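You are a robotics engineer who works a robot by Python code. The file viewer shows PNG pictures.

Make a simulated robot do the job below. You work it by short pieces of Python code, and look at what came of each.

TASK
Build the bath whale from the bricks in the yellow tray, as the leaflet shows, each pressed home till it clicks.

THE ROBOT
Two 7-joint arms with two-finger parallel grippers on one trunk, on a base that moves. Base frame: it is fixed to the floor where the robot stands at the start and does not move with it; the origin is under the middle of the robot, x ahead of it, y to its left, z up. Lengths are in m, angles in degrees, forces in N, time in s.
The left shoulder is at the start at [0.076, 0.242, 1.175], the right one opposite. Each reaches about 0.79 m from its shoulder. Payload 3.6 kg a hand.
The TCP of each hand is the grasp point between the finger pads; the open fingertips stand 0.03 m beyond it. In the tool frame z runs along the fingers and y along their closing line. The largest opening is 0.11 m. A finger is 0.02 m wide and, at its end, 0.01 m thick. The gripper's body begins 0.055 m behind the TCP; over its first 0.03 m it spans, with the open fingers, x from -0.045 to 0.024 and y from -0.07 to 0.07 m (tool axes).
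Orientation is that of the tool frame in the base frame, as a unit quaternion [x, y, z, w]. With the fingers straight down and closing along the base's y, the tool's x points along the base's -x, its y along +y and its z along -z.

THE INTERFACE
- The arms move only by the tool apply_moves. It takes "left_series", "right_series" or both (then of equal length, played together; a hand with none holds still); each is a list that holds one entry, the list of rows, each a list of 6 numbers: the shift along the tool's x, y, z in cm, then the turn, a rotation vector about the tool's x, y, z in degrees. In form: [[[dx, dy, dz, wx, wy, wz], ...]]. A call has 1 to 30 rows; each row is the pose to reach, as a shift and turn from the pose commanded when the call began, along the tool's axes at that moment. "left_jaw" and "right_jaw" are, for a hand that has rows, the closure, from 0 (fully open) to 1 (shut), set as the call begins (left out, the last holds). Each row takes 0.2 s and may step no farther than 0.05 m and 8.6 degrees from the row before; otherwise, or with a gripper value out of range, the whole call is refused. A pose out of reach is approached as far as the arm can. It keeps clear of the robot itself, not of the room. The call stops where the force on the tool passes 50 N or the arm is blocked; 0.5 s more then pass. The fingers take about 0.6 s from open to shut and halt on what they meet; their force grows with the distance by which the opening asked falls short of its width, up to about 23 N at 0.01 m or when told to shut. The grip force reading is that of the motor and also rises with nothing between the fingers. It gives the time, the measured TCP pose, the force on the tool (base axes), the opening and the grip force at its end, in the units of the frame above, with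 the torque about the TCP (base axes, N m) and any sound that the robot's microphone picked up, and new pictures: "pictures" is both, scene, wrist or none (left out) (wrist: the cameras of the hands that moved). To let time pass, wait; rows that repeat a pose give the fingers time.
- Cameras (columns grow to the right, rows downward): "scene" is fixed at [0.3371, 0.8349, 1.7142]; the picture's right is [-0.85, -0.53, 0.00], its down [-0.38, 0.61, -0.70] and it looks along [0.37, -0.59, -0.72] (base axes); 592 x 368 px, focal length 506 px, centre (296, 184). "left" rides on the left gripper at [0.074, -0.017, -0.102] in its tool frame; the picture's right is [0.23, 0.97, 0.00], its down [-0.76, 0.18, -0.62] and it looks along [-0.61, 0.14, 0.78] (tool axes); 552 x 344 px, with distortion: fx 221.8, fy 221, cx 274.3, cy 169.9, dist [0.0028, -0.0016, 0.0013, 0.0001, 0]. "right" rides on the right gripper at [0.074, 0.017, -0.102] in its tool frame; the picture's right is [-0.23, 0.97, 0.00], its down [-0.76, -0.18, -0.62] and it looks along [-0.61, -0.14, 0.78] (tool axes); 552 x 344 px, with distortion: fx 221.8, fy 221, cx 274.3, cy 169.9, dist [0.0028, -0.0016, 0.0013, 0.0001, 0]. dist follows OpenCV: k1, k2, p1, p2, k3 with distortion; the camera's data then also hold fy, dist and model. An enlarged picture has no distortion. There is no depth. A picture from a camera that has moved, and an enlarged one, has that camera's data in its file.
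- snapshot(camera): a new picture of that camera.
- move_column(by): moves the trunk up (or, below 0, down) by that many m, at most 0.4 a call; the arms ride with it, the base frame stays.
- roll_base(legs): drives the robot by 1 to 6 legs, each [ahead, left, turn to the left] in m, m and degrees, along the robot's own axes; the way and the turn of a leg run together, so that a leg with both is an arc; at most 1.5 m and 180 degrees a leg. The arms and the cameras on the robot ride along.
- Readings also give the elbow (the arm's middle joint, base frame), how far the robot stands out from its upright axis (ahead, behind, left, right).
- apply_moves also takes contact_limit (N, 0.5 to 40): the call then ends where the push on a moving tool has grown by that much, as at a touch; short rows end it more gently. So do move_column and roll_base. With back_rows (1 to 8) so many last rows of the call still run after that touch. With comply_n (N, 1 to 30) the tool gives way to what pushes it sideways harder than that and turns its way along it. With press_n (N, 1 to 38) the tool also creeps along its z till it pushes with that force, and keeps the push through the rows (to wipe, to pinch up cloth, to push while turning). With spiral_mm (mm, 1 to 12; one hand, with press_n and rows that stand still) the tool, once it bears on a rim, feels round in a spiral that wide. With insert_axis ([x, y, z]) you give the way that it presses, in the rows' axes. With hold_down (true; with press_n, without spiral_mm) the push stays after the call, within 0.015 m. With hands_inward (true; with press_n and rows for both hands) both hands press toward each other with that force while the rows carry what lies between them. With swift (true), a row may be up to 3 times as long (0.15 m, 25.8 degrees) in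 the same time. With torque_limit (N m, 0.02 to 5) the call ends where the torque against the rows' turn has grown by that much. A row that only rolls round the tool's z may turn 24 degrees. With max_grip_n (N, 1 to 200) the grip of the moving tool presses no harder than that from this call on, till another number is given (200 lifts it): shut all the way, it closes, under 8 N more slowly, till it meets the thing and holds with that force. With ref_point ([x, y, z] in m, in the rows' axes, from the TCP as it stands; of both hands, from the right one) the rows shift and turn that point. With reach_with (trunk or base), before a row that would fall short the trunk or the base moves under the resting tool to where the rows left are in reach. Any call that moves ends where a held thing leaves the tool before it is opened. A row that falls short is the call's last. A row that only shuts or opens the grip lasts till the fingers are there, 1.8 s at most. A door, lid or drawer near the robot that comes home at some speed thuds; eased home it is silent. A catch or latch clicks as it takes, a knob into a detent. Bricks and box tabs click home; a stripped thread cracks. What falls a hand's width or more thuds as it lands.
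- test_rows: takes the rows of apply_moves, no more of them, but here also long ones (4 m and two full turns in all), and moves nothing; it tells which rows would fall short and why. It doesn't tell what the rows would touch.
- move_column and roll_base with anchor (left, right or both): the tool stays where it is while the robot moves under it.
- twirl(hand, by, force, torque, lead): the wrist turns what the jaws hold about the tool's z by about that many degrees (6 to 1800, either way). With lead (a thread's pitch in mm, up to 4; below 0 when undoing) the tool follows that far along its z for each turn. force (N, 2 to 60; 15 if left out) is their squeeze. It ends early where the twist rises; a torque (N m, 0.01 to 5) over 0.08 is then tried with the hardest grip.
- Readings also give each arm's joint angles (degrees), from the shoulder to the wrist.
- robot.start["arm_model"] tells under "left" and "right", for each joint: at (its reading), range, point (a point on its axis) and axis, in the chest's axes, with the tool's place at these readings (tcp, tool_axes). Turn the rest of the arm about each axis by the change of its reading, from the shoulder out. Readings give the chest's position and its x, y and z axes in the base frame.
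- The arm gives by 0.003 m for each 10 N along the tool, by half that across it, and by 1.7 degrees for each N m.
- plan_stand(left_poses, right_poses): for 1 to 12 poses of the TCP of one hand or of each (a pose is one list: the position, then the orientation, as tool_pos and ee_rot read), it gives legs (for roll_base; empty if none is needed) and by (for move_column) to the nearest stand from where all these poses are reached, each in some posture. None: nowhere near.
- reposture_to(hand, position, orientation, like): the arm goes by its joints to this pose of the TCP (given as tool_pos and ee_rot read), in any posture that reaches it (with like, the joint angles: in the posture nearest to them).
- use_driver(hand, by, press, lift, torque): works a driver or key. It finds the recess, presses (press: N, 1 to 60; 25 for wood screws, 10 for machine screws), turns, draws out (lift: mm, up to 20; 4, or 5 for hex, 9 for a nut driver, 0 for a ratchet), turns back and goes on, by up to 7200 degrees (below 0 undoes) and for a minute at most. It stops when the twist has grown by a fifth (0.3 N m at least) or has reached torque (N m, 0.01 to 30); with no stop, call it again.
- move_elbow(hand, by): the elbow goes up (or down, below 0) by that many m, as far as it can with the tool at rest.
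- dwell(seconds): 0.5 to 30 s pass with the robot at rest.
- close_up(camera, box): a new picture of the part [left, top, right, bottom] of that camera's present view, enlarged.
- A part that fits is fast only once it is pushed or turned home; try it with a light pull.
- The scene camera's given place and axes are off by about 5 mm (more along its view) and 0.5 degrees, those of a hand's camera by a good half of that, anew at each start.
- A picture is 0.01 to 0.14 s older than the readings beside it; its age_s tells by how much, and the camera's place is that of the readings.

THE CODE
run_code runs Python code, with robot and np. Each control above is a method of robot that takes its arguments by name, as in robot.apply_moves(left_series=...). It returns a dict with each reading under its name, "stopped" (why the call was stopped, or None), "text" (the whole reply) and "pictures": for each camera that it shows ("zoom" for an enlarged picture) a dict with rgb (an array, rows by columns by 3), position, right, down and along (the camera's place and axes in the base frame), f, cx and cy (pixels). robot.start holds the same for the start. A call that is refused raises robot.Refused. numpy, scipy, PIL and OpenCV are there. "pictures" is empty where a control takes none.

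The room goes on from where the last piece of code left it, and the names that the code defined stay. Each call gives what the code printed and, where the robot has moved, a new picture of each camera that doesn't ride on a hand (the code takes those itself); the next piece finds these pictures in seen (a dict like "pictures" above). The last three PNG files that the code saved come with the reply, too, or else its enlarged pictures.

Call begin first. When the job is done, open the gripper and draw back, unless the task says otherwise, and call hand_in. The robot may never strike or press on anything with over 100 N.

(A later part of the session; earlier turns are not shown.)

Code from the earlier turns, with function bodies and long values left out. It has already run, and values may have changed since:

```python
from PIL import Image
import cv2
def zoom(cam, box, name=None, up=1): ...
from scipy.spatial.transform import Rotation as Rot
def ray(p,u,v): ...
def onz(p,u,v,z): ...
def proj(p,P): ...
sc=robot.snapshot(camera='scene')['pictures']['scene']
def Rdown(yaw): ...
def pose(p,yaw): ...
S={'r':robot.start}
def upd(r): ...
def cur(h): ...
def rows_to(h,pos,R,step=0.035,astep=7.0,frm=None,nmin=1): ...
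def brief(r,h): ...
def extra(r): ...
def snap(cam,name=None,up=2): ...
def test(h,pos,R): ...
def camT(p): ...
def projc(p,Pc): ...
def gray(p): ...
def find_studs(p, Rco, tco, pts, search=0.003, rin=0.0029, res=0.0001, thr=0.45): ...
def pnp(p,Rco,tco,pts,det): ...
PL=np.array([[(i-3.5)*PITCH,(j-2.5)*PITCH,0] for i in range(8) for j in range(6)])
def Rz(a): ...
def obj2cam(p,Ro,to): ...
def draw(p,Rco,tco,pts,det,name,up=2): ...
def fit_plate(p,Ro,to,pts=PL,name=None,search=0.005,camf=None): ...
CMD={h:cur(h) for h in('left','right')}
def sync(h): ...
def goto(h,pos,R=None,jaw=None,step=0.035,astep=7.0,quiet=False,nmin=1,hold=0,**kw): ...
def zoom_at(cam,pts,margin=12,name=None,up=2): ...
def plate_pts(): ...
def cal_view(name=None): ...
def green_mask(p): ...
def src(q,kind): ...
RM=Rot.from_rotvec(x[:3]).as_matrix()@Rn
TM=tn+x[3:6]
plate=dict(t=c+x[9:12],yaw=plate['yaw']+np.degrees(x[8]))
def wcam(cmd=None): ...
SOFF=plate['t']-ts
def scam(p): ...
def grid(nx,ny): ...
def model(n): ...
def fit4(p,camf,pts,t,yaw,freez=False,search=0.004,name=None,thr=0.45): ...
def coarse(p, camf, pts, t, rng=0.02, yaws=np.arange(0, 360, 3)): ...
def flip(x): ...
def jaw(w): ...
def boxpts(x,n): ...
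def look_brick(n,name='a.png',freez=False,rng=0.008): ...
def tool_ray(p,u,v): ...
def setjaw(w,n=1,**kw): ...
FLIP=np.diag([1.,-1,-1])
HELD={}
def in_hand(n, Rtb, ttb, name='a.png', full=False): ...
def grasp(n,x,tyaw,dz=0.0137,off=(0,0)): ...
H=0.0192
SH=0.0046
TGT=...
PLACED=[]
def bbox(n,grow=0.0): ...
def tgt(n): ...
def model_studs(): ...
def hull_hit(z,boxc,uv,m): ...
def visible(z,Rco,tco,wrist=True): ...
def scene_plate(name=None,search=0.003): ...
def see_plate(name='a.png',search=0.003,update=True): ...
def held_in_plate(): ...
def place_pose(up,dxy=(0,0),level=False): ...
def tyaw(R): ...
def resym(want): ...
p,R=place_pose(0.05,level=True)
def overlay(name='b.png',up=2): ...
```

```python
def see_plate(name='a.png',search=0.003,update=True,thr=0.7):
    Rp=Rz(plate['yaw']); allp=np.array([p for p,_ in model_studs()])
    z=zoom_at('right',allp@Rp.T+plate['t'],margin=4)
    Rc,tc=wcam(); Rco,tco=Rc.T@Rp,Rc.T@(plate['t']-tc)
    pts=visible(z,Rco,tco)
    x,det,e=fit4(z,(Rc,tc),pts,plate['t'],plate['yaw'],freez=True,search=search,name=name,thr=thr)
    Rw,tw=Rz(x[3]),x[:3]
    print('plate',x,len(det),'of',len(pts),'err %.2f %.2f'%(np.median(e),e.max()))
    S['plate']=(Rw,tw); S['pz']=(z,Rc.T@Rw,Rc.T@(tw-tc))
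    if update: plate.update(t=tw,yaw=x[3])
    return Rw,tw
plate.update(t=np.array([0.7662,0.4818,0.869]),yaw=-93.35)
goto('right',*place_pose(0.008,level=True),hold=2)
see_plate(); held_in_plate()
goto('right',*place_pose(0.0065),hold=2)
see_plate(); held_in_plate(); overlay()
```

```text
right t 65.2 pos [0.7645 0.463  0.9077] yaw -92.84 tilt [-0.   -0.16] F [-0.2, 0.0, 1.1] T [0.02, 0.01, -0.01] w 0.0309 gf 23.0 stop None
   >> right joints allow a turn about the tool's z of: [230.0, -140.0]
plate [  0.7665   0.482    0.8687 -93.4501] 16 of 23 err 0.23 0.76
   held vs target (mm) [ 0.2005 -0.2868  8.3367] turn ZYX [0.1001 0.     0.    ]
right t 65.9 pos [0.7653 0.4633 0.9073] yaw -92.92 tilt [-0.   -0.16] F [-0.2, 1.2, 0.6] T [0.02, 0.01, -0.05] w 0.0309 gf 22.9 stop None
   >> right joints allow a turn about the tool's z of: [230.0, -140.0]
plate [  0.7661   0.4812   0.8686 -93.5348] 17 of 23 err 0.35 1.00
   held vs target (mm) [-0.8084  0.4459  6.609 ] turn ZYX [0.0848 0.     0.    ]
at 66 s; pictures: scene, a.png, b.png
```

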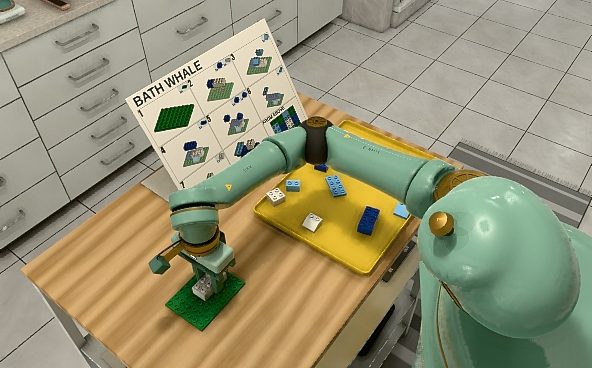

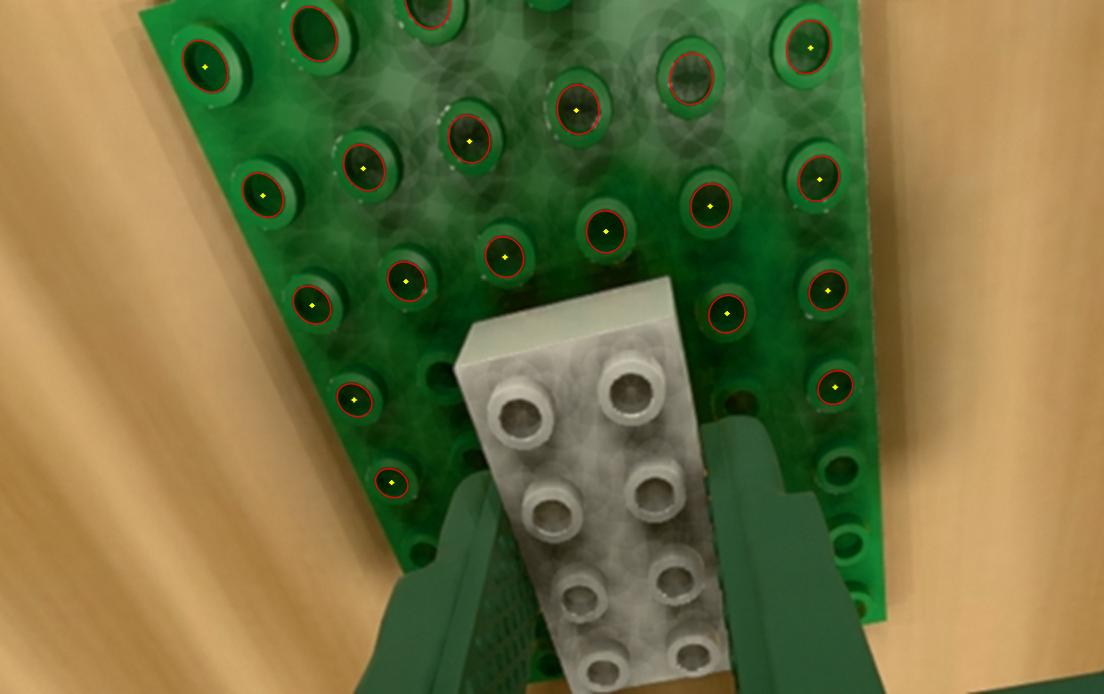

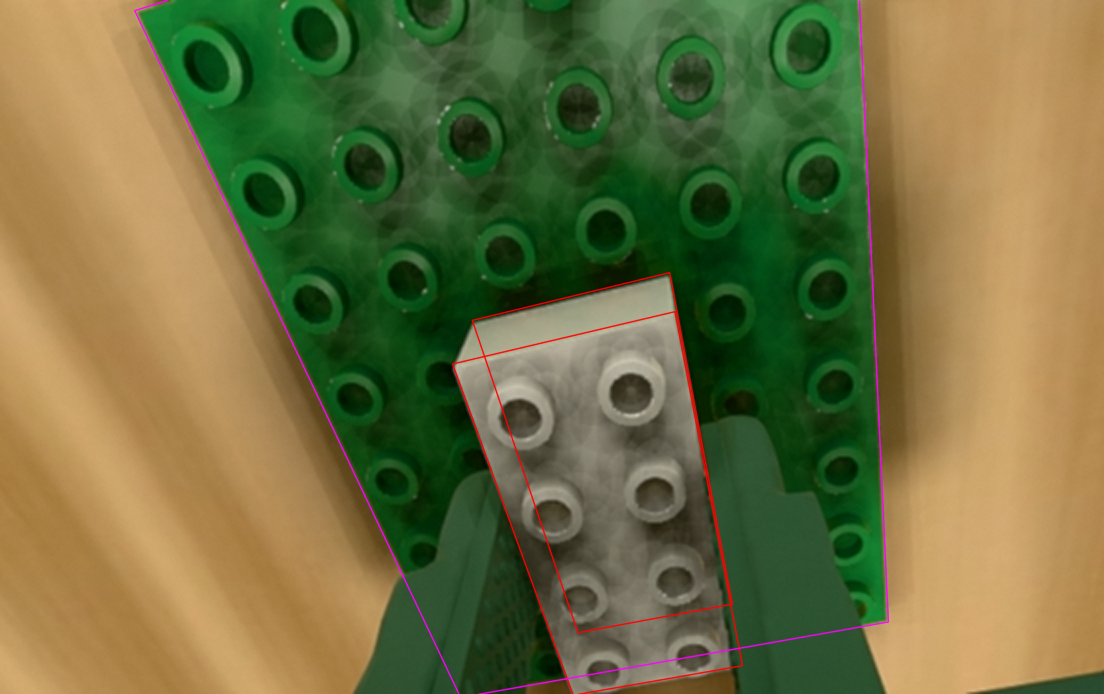

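```python
plate.update(t=np.array([0.7662,0.4817,0.8686]),yaw=-93.45)
goto('right',*place_pose(0.006,level=True),hold=1,quiet=True)
r=goto('right',*place_pose(0.000,level=True),step=0.0007,contact_limit=4)
in_hand('w24',HELD['R'],HELD['t'],name=None)
see_plate(); held_in_plate()
```

```text
RESYNC dev 0.00516159800174343
right t 68.4 pos [0.7639 0.462  0.9054] yaw -92.84 tilt [ 0.16 -0.17] F [0.3, -0.7, 1.7] T [-0.06, -0.02, 0.0] w 0.0309 gf 22.9 stop stopped in row 6 (right hand): the force on the tool changed by as much as was asked; the commanded pose now lies on the row's line, as far along as the tool got
   >> right joints allow a turn about the tool's z of: [230.0, -140.0] | stopped in row 6 (right hand): the force on the tool changed by as much as was asked; the commanded pose now lies on the row's line, as far along as the tool got
in hand w24 [ 2.1695  0.3074 12.6763] yaw 179.56 8 err 0.31
   6dof [ 2.0298  0.266  12.9282] [179.5803  -0.2889  -0.1575] err 0.23
plate [  0.7665   0.4796   0.8695 -93.3779] 17 of 23 err 0.28 1.29
   held vs target (mm) [-0.3956 -1.189   4.0574] turn ZYX [ 0.0957 -0.1568  0.1673]
at 68 s; pictures: scene, a.png
```

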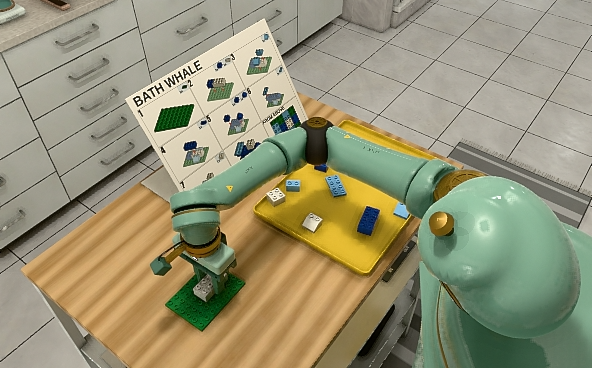

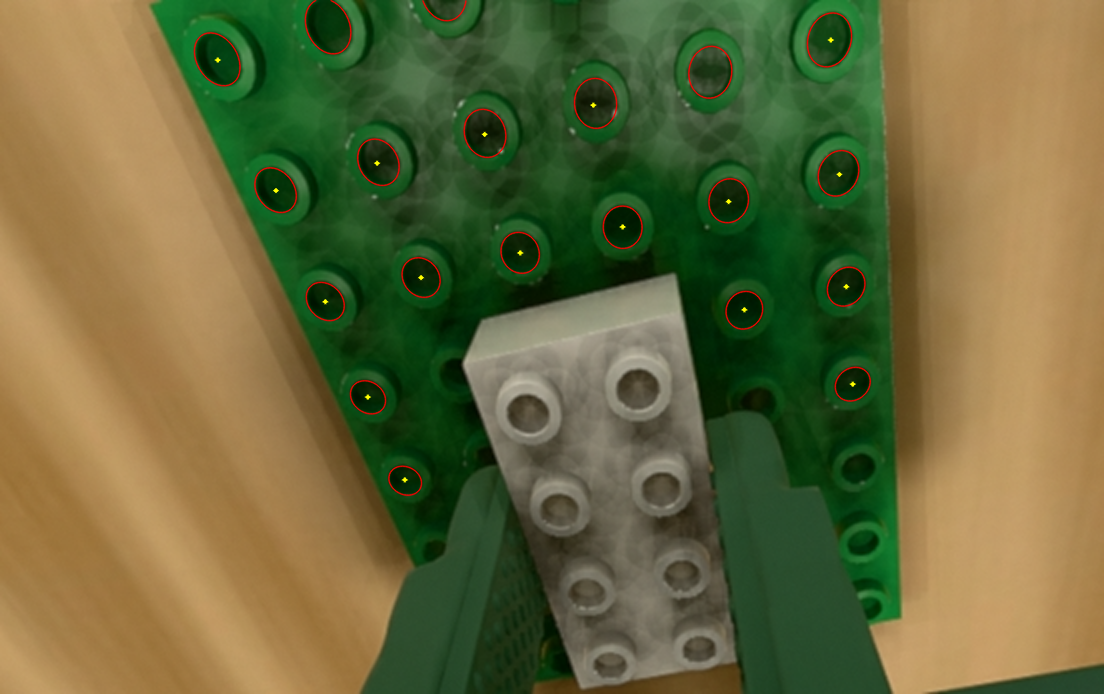

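```python
def nudge(up,gain=1.0,dxy=(0,0),hold=2,turn=True):
    # shift by the measured error, keeping the tool's tilt
    Rw,tw=S['plate']; p,R=CMD['right']; n=HELD['n']; Rg,tg=tgt(n)
    Rb=Rw.T@R.as_matrix()@HELD['R']; a=Rot.from_matrix(Rb@Rg.T).as_euler('ZYX',degrees=True)[0]
    R2=Rot.from_euler('z',-a if turn else 0,degrees=True)*R
    h=0.0064 if 'plate' in n else H
    foot=HELD['t']+HELD['R']@[0,0,-SH-h]
    want=tw+Rw@(tg+[dxy[0],dxy[1],up-SH-h]); now=p+R.apply(foot)
    d=(want-now)*[gain,gain,1]
    return goto('right',now+d-R2.apply(foot),R2,hold=hold,step=0.01,quiet=True)
nudge(0.0058); see_plate(name=None); held_in_plate()
nudge(0.0053,0.6); see_plate(name=None); held_in_plate()
```

```text
plate [  0.7659   0.4795   0.8699 -93.4758] 17 of 23 err 0.28 0.83
   held vs target (mm) [-0.106   0.6605  5.3975] turn ZYX [ 0.0979 -0.1568  0.1673]
plate [  0.7654   0.4794   0.8697 -93.5586] 17 of 23 err 0.29 0.91
   held vs target (mm) [-0.1981  0.7404  5.4711] turn ZYX [ 0.0828 -0.1568  0.1673]
at 70 s; pictures: scene, 175_zoom.png, 178_zoom.png
```

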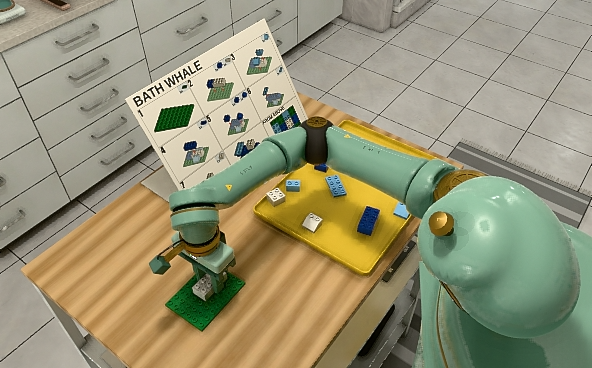

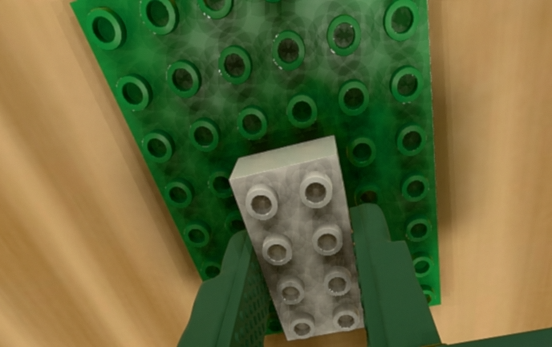

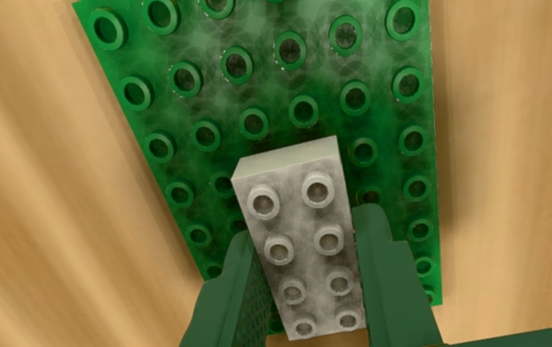

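```python
def press(n=25,spiral=2,rows=10,**kw):
    a=dict(right_series=[[[0,0,0,0,0,0]]*rows],press_n=n)
    if spiral: a['spiral_mm']=spiral
    r=upd(robot.apply_moves(**a,**kw)); brief(r,'right'); extra(r)
    CMD['right']=(cur('right')[0],CMD['right'][1])
    return r
r=press(25,2)
in_hand('w24',HELD['R'],HELD['t'],name='b.png')
see_plate(); held_in_plate()
```

```text
right t 87.3 pos [0.7669 0.4612 0.9029] yaw -92.43 tilt [0.25 0.24] F [1.6, 2.2, 9.4] T [0.04, 0.01, -0.12] w 0.0309 gf 22.8 stop None
   >> right joints allow a turn about the tool's z of: [230.0, -140.0] | the right tool went since the first touch: [0.0014, -0.0019, -0.0009]
in hand w24 [ 2.1181  0.2919 12.7098] yaw 179.64 8 err 0.40
   6dof [ 1.9379  0.2376 13.0353] [179.6825  -0.3759  -0.0503] err 0.25
plate [  0.7683   0.4791   0.8685 -93.5177] 18 of 24 err 0.33 0.89
   held vs target (mm) [-0.1023  0.0746  2.499 ] turn ZYX [ 0.1287 -0.157   0.1671]
at 87 s; pictures: scene, b.png, a.png
```

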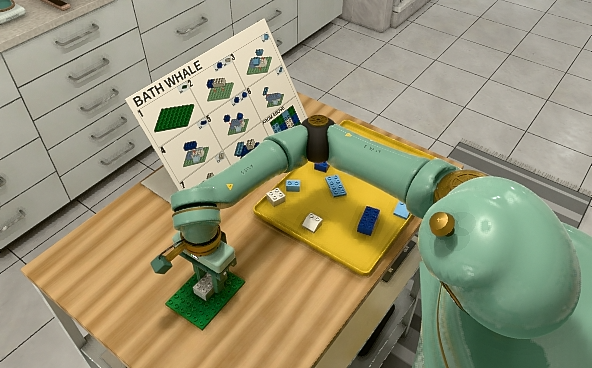

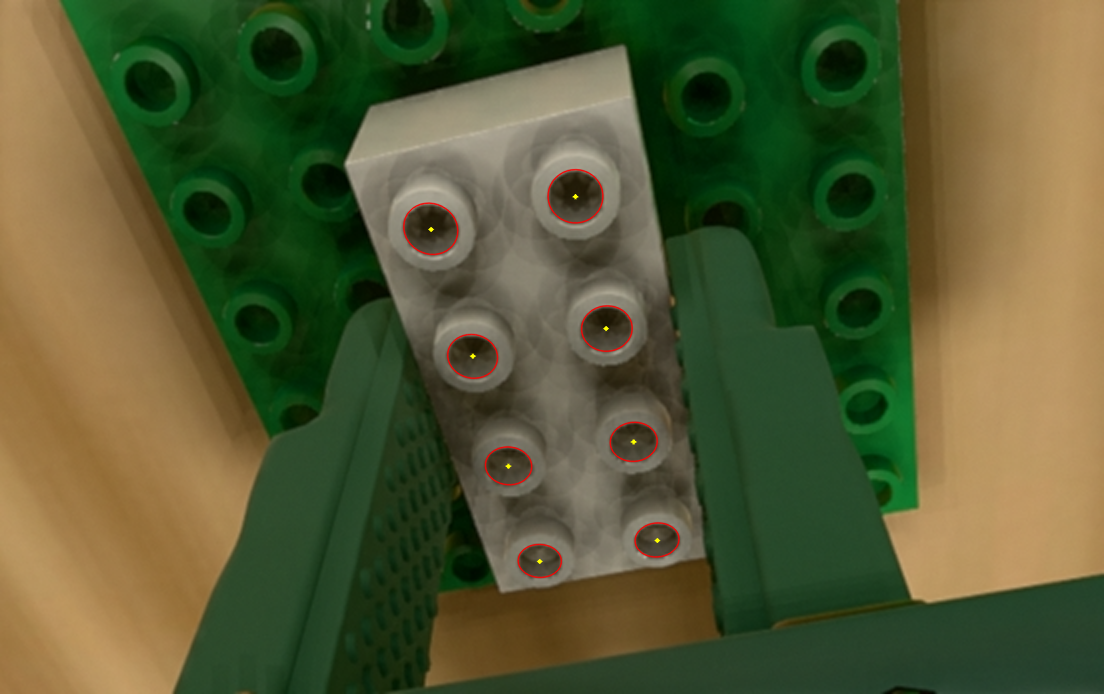

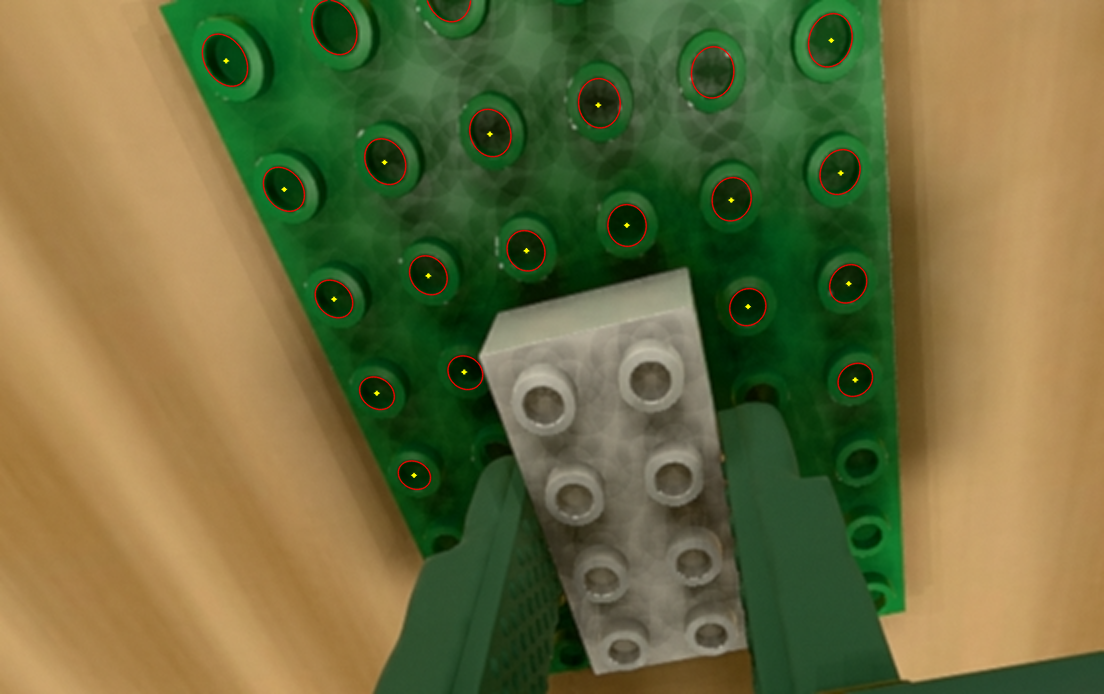

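```python
r=press(28,0,rows=10)
in_hand('w24',HELD['R'],HELD['t'],name=None)
see_plate(); held_in_plate()
```

```text
right t 89.5 pos [0.7671 0.4621 0.9006] yaw -92.75 tilt [0.17 0.32] F [1.9, -3.8, 28.9] T [-0.12, 0.18, 0.15] w 0.0309 gf 23.0 stop None
   >> right joints allow a turn about the tool's z of: [230.0, -140.0]
in hand w24 [ 2.1857  0.3141 12.608 ] yaw 179.65 8 err 0.34
   6dof [ 2.0176  0.2642 12.912 ] [179.7013  -0.3553   0.0974] err 0.28
plate [  0.7684   0.4799   0.8683 -93.2697] 17 of 23 err 0.44 0.93
   held vs target (mm) [-0.2346  0.0972  0.4756] turn ZYX [-0.1086 -0.1571  0.1671]
at 90 s; pictures: scene, a.png
```

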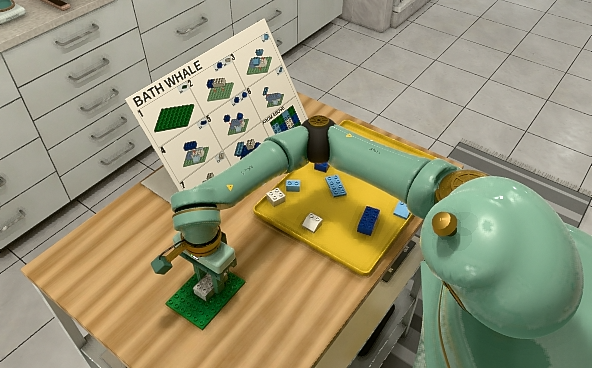

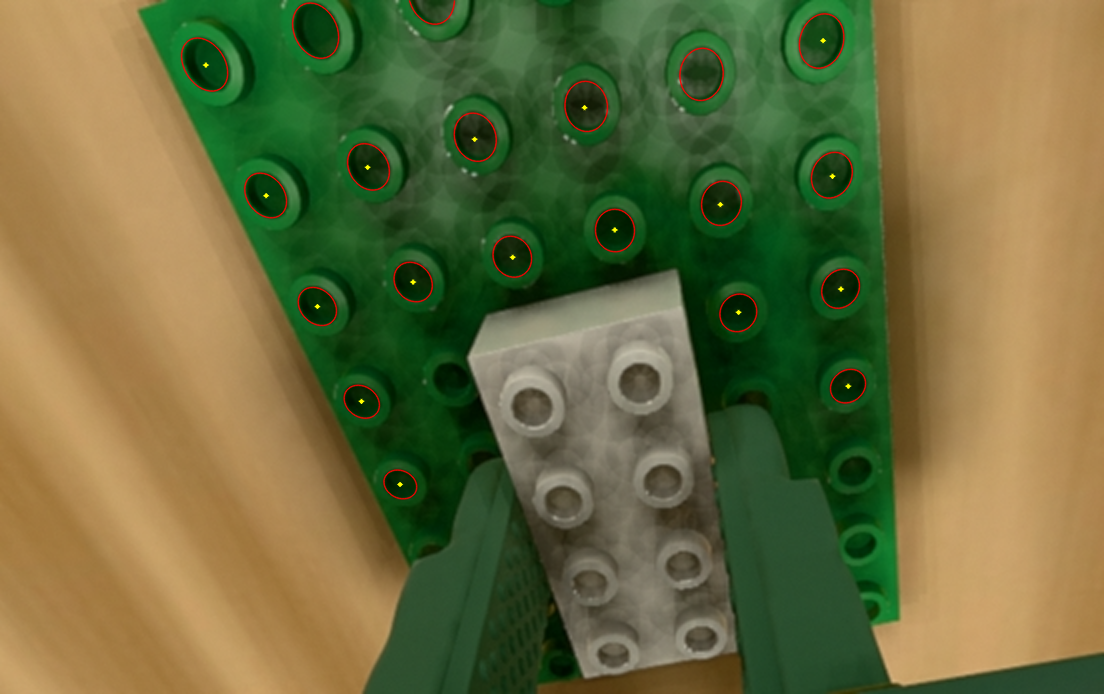

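```python
print(r['text']); print(r.keys())
r=press(37,0,rows=10)
print(r['text'])
in_hand('w24',HELD['R'],HELD['t'],name=None)
see_plate(); held_in_plate()
```

```text
time_s: 89.5
left_tool_pos: [0.3928, 0.8199, 1.0662]
left_ee_rot: [-0.212, 0.977, 0.003, 0.002]
left_ft_force: [0.2, -0.6, -0.1]
left_mean force: [0.07, 0.19, 0.14]
left_ft_torque: [0.02, -0.01, -0.03]
left_grip_width: 0.1099
left_grip_force: 0.0
left_joint angles: [163.8, 67.1, -124.8, 132.1, 158.9, -114.9, 96.8]
left_elbow: [0.1671, 0.9713, 1.2141]
right_tool_pos: [0.7671, 0.4621, 0.9006]
right_ee_rot: [0.724, 0.69, 0.003, -0.001]
right_ft_force: [1.9, -3.8, 28.9]
right_mean force: [0.72, -1.82, 24.74]
right_ft_torque: [-0.12, 0.18, 0.15]
right_grip_width: 0.0309
right_grip_force: 23.0
right_joint angles: [94.4, 39.4, -81.9, 96.1, -133.5, 114.5, -44.4]
right_elbow: [0.7167, 0.1881, 1.0608]
right joints allow a turn about the tool's z of: [230.0, -140.0]
trunk travel left (down, up): [-0.217, 0.546]
robot x, y, heading: [0.2117, 0.4238, 24.5]
stands out: [0.595, 0.318, 0.592, 0.486]
chest position: [0.265, 0.4437, 1.1101]
chest axes: [[0.8885, 0.408, -0.2099], [-0.4173, 0.9088, -0.0003], [0.1906, 0.0879, 0.9777]]
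dict_keys(['stopped', 'text', 'time_s', 'left_tool_pos', 'left_ee_rot', 'left_ft_force', 'left_mean force', 'left_ft_torque', 'left_grip_width', 'left_grip_force', 'left_joint angles', 'left_elbow', 'right_tool_pos', 'right_ee_rot', 'right_ft_force', 'right_mean force', 'right_ft_torque', 'right_grip_width', 'right_grip_force', 'right_joint angles', 'right_elbow', "right joints allow a turn about the tool's z of", 'trunk travel left (down, up)', 'robot x, y, heading', 'stands out', 'chest position', 'chest axes', 'pictures'])
right t 91.7 pos [0.7671 0.4621 0.9006] yaw -92.75 tilt [0.17 0.32] F [1.9, -4.4, 38.3] T [-0.28, 0.21, 0.18] w 0.0309 gf 23.2 stop None
   >> right joints allow a turn about the tool's z of: [230.0, -140.0]
time_s: 91.7
left_tool_pos: [0.3923, 0.8199, 1.0663]
left_ee_rot: [-0.212, 0.977, 0.003, 0.003]
left_ft_force: [0.1, -0.1, 0.5]
left_mean force: [0.07, 0.08, -0.12]
left_ft_torque: [0.01, 0.02, -0.01]
left_grip_width: 0.1099
left_grip_force: 0.0
left_joint angles: [163.8, 67.0, -124.8, 132.1, 158.8, -114.8, 96.8]
left_elbow: [0.1663, 0.9702, 1.2181]
right_tool_pos: [0.7671, 0.4621, 0.9006]
right_ee_rot: [0.724, 0.69, 0.003, -0.001]
right_ft_force: [1.9, -4.4, 38.3]
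right_mean force: [0.99, -3.05, 35.68]
right_ft_torque: [-0.28, 0.21, 0.18]
right_grip_width: 0.0309
right_grip_force: 23.2
right_joint angles: [94.4, 39.4, -81.9, 95.9, -133.5, 114.4, -44.5]
right_elbow: [0.7126, 0.1917, 1.06]
right joints allow a turn about the tool's z of: [230.0, -140.0]
trunk travel left (down, up): [-0.217, 0.546]
robot x, y, heading: [0.2117, 0.4237, 24.5]
stands out: [0.595, 0.318, 0.592, 0.486]
chest position: [0.2648, 0.4444, 1.1097]
chest axes: [[0.8888, 0.4078, -0.2092], [-0.4171, 0.9088, -0.0006], [0.1899, 0.0878, 0.9779]]
in hand w24 [ 2.1862  0.3073 12.6067] yaw 179.66 8 err 0.34
   6dof [ 2.0123  0.2554 12.9219] [179.7174  -0.3754   0.179 ] err 0.24
plate [  0.7684   0.4799   0.8683 -93.2569] 17 of 23 err 0.41 1.09
   held vs target (mm) [-0.2161  0.0749  0.4407] turn ZYX [-0.116  -0.1571  0.1671]
at 92 s; pictures: scene, a.png
```

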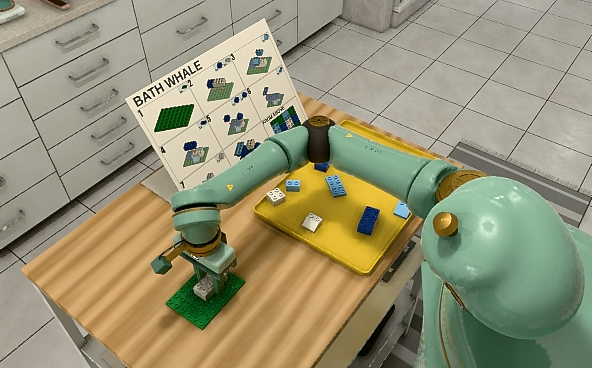

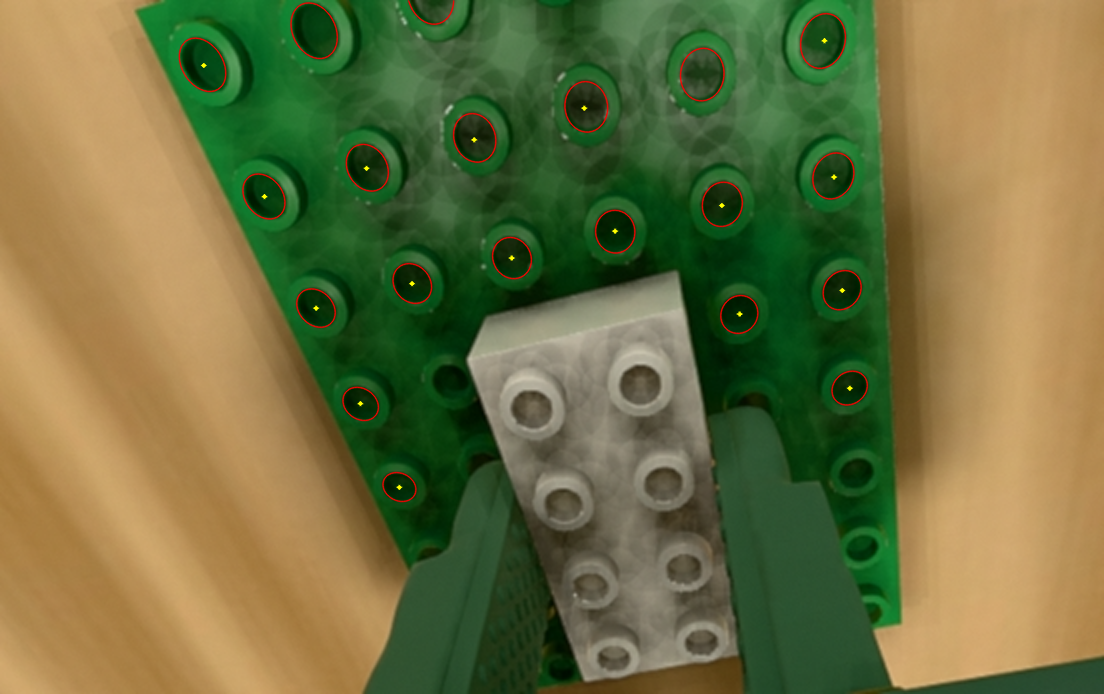

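```python
c=proj(sc,plate['t']-SOFF+[0,-0.016,0.01])[0]
zs=zoom('scene',[int(c[0]-40),int(c[1]-25),int(c[0]+40),int(c[1]+25)],'a.png',2)
zw=zoom('right',[230,70,330,140],'b.png',2)
```

```text
at 92 s; pictures: a.png, b.png
```

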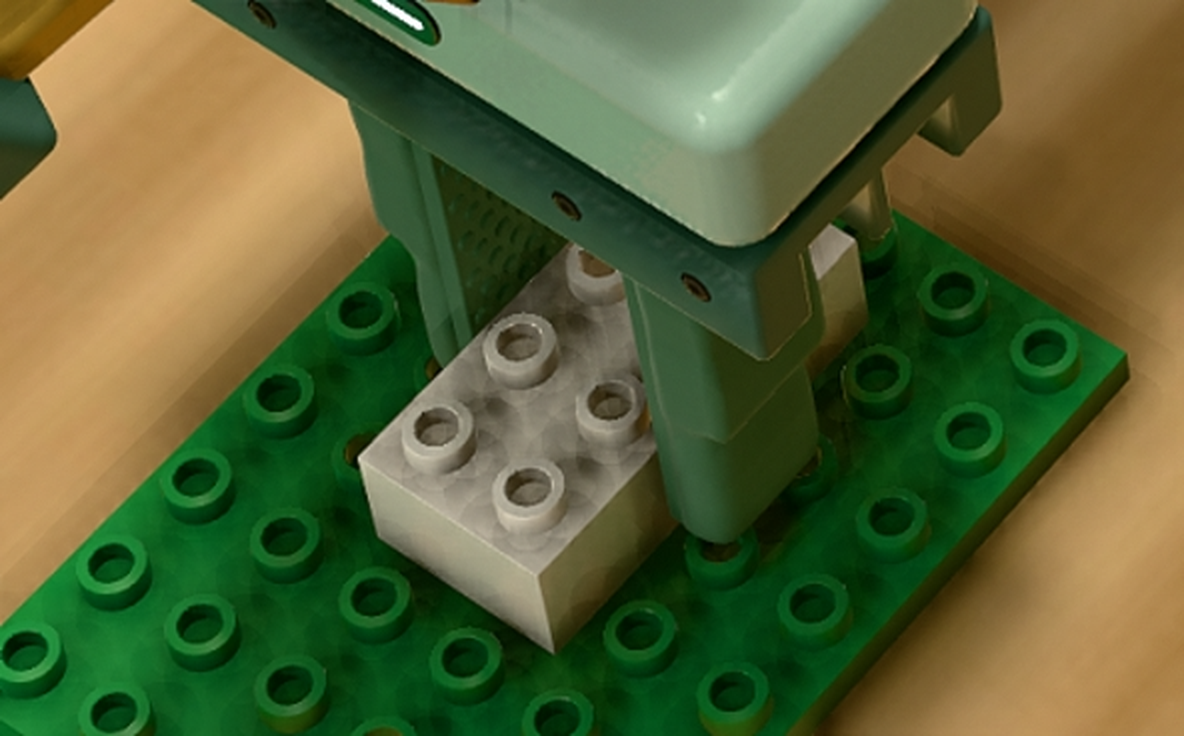

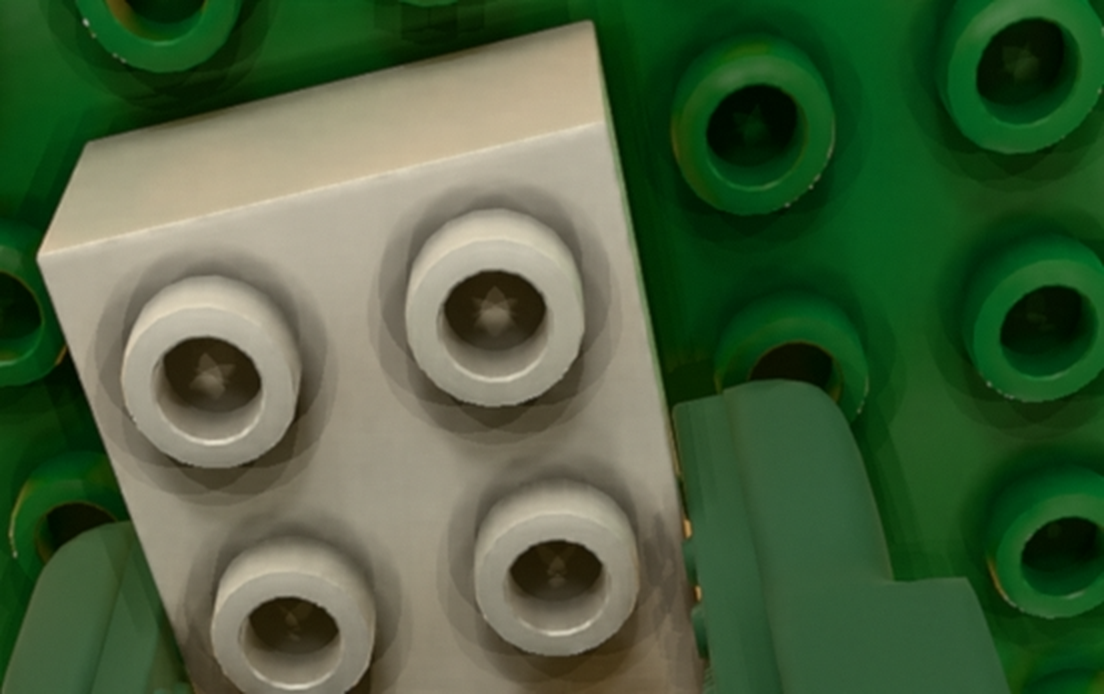

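```python
r=upd(robot.dwell(seconds=0.6)); brief(r,'right'); extra(r)
```

```text
right t 92.3 pos [0.7671 0.4621 0.9006] yaw -92.75 tilt [0.17 0.32] F [2.7, -5.2, 38.2] T [-0.22, 0.24, 0.2] w 0.0309 gf 23.0 stop None
at 92 s; pictures: scene
```

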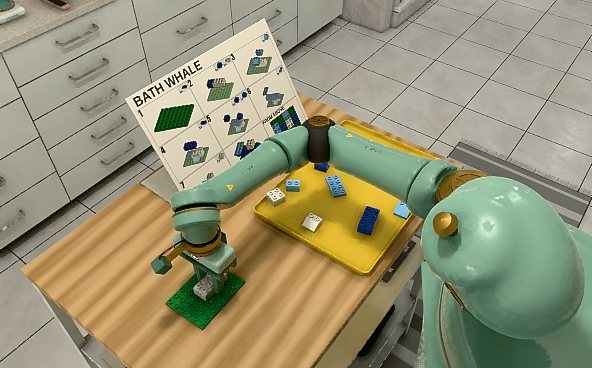

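```python
def rel(dx=0,dy=0,dz=0,hold=2,**kw):
    # base-frame shift in m
    d=CMD['right'][1].inv().apply([dx,dy,dz])*100
    r=upd(robot.apply_moves(right_series=[[[float(d[0]),float(d[1]),float(d[2]),0,0,0]]*(1+hold)],**kw))
    CMD['right']=(CMD['right'][0]+[dx,dy,dz],CMD['right'][1]); return r
def force():
    r=S['r']; return np.array(r.get('right_mean force',r['right_ft_force']))
def unload(verbose=True):
    F=np.array(S['r']['right_ft_force'])
    for k in range(8):
        if F[2]<2.5: break
        r=rel(dz=max(0.0004,(F[2]-1.5)*0.00022)); F=np.array(r['right_ft_force'])
        if verbose: print('  unload',F,r['right_tool_pos'])
        if 'sound' in r['text'] or 'click' in r['text']: extra(r)
    CMD['right']=(cur('right')[0],CMD['right'][1])
unload()
```

```text
unload [ 1.1 -2.1 18.8] [0.7671, 0.4621, 0.9006]
  unload [ 2.   0.1 12.7] [0.7671, 0.4621, 0.9006]
  unload [0.7 0.9 6.4] [0.7671, 0.4622, 0.9006]
  unload [0.3 1.2 3.5] [0.7671, 0.4621, 0.9006]
  unload [1.8 1.  5.2] [0.7663, 0.4593, 0.9005]
  unload [-0.1  0.8  3.4] [0.7663, 0.4593, 0.9005]
  unload [-0.1  0.8  3.3] [0.7663, 0.4593, 0.9005]
  unload [ 0.2 -0.1  2.8] [0.7668, 0.4593, 0.9005]
at 98 s; pictures: scene
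```

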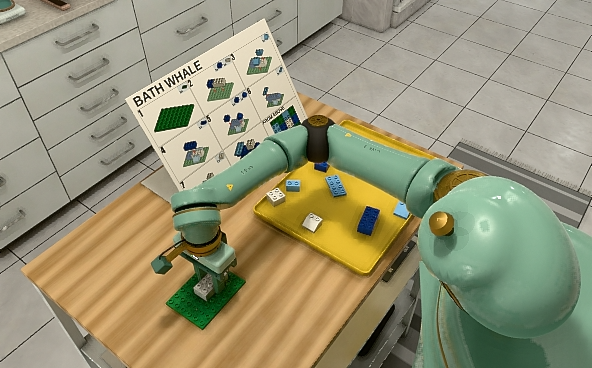

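```python
setjaw(0.040)
rel(dz=0.004); brief(S['r'],'right')
in_hand('w24',HELD['R'],HELD['t']+[0,0,0.003],name='b.png')
see_plate(); held_in_plate()
```

```text
right t 98.6 pos [0.7666 0.459  0.9006] yaw -92.92 tilt [-0.25 -0.07] F [0.1, 0.1, 1.9] T [0.01, -0.06, -0.04] w 0.0398 gf 0.2 stop None
   >> right joints allow a turn about the tool's z of: [230.0, -140.0]
right t 99.4 pos [0.7655 0.4607 0.9028] yaw -92.92 tilt [-0.25 -0.07] F [1.0, 1.2, -0.1] T [0.0, 0.01, -0.01] w 0.0398 gf 0.1 stop None
in hand w24 [ 1.9699  0.7797 15.7633] yaw 179.71 8 err 0.30
   6dof [ 1.9159  0.7637 15.8644] [179.7337  -0.1257   0.1989] err 0.23
plate [  0.7688   0.4771   0.8696 -93.2783] 17 of 23 err 0.34 1.14
   held vs target (mm) [ 0.0573 -0.0455 -0.0665] turn ZYX [-0.0481 -0.1572  0.1669]
at 99 s; pictures: scene, b.png, a.png
```

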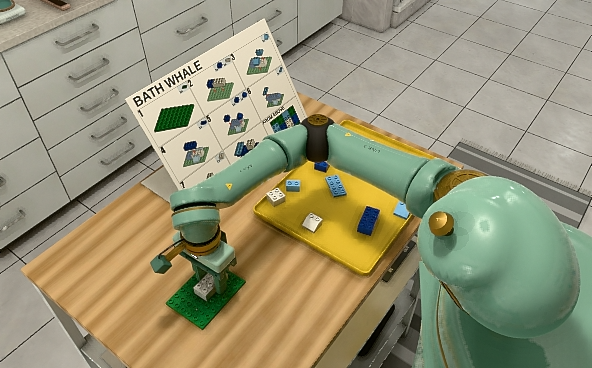

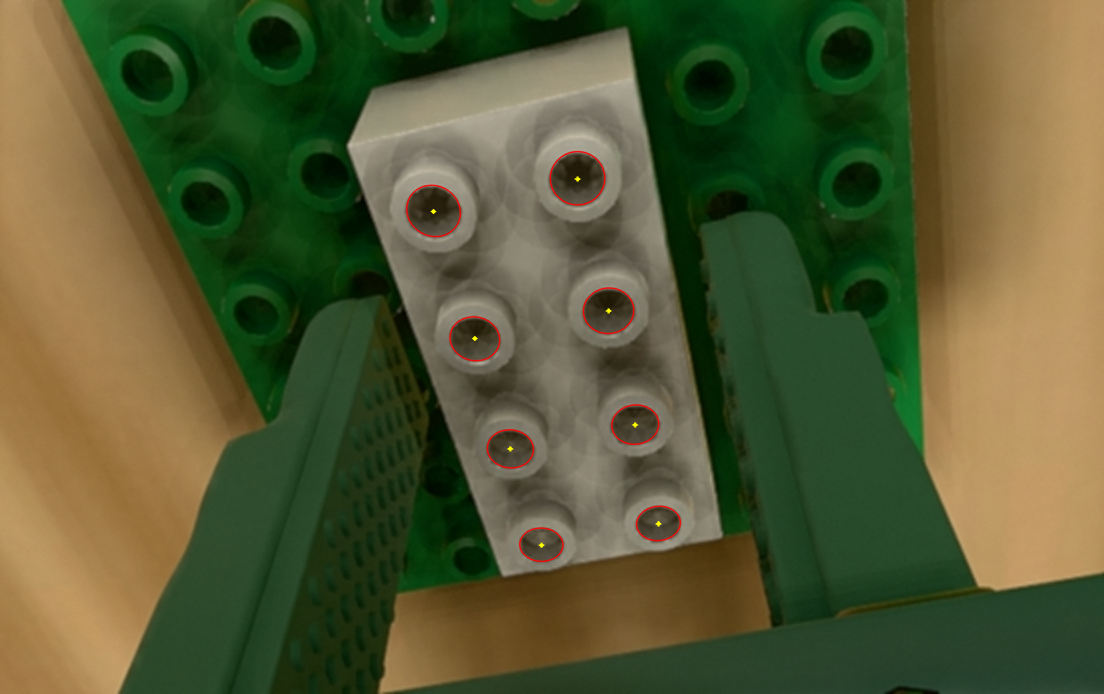

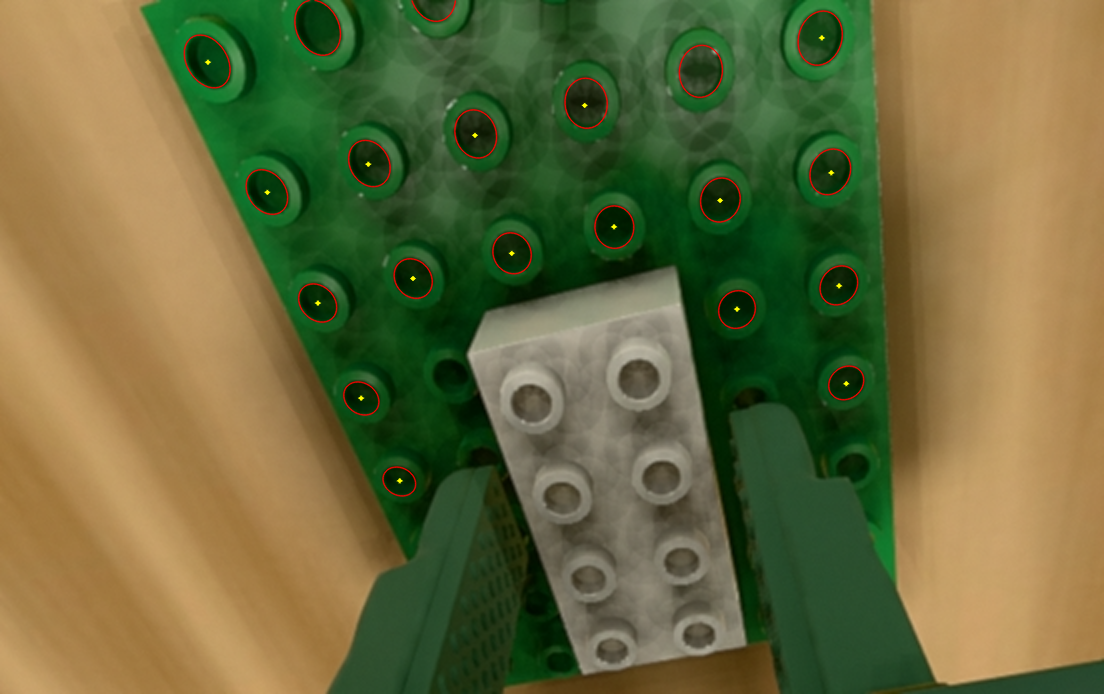

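```python
rel(dz=0.001)
setjaw(0)
r=press(30,0,rows=8)
in_hand('w24',HELD['R'],HELD['t'],name=None)
see_plate(); held_in_plate()
```

```text
right t 100.7 pos [0.767  0.4604 0.9055] yaw -92.92 tilt [-0.25 -0.07] F [-0.5, 0.3, 1.2] T [-0.01, 0.02, 0.01] w 0.0306 gf 23.3 stop None
   >> right joints allow a turn about the tool's z of: [230.0, -140.0]
right t 102.6 pos [0.7659 0.4599 0.9022] yaw -93.08 tilt [0.25 0.24] F [0.9, -3.3, 27.6] T [-0.06, 0.01, 0.0] w 0.0307 gf 23.0 stop None
   >> right joints allow a turn about the tool's z of: [230.0, -140.0] | heard: click
in hand w24 [ 2.5975  0.363  14.5043] yaw 179.78 8 err 0.48
   6dof [ 2.2952  0.2752 15.0609] [179.8597  -0.6807  -0.0578] err 0.31
plate [  0.7672   0.4779   0.8682 -93.1887] 18 of 24 err 0.32 0.68
   held vs target (mm) [-0.469   0.1689  0.3336] turn ZYX [-0.0664 -0.1574  0.1667]
at 103 s; pictures: scene, a.png
```

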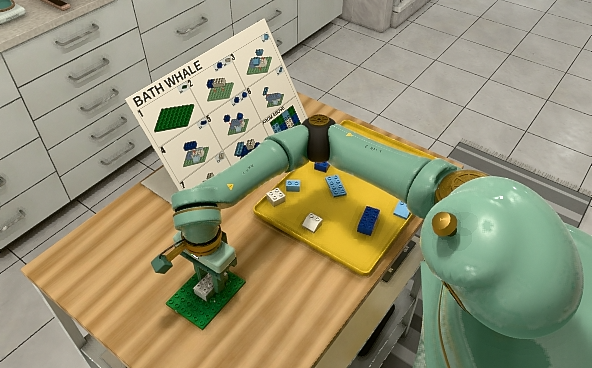

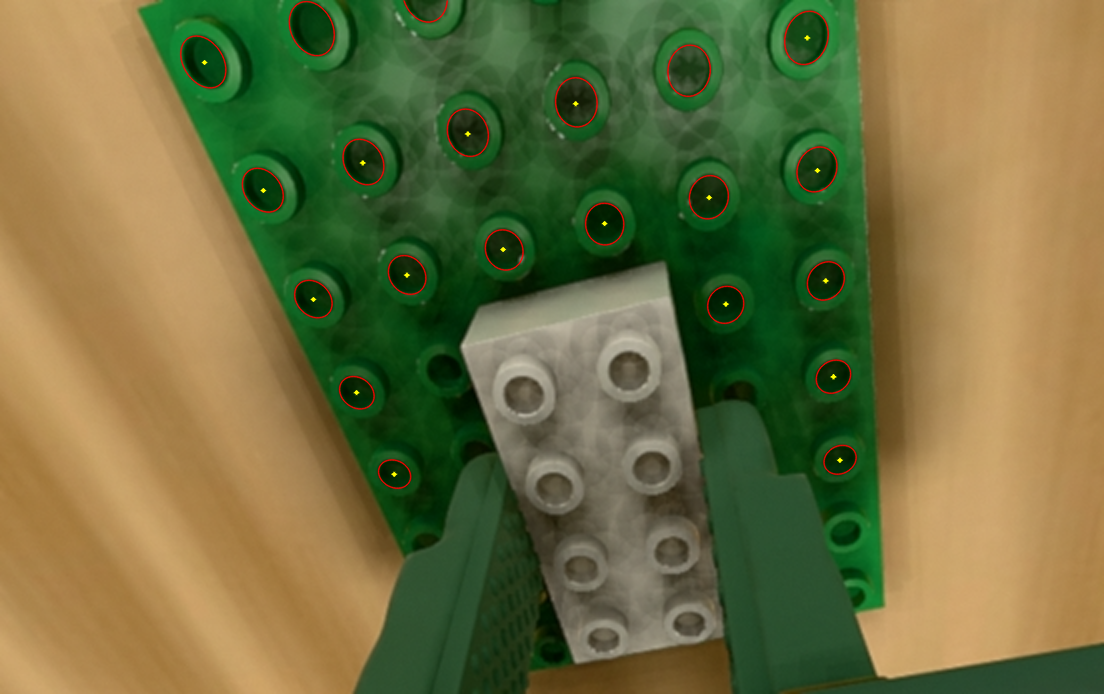

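```python
def unload(verbose=False):
    F=np.array(S['r']['right_ft_force'])
    for k in range(8):
        if F[2]<4: break
        r=rel(dz=max(0.0008,(F[2]-2)*0.00028)); F=np.array(r['right_ft_force'])
        if verbose: print('  unload',F,r['right_tool_pos'])
        if 'heard' in r['text']: extra(r)
    print('unloaded',F)
    CMD['right']=(cur('right')[0],CMD['right'][1])
def release(w=0.042,up=0.05):
    unload(); setjaw(w)
    n=HELD['n']; HELD['n']=None
    if n not in PLACED: PLACED.append(n)
    goto('right',CMD['right'][0]+[0,0,up],step=0.012,hold=1)
release()
see_plate(); overlay()
from matplotlib.path import Path as MP
```

```text
unloaded [0.5 0.  3.5]
right t 105.3 pos [0.7666 0.4613 0.9014] yaw -93.00 tilt [-0.08 -0.08] F [0.5, 0.3, 0.3] T [0.04, 0.02, 0.02] w 0.0417 gf 0.1 stop None
   >> right joints allow a turn about the tool's z of: [230.0, -140.0]
right t 106.7 pos [0.7653 0.4589 0.9497] yaw -93.08 tilt [-0.16  0.  ] F [0.6, -0.3, 0.8] T [0.01, -0.02, -0.03] w 0.0417 gf 0.1 stop None
   >> right joints allow a turn about the tool's z of: [230.0, -140.0]
plate [  0.7683   0.48     0.8699 -93.2116] 28 of 35 err 0.38 1.34
Traceback (most recent call last):
  File "code38", line 18, in <module>
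    from matplotlib.path import Path as MP
ModuleNotFoundError: No module named 'matplotlib'
at 107 s; pictures: scene, a.png, b.png
```

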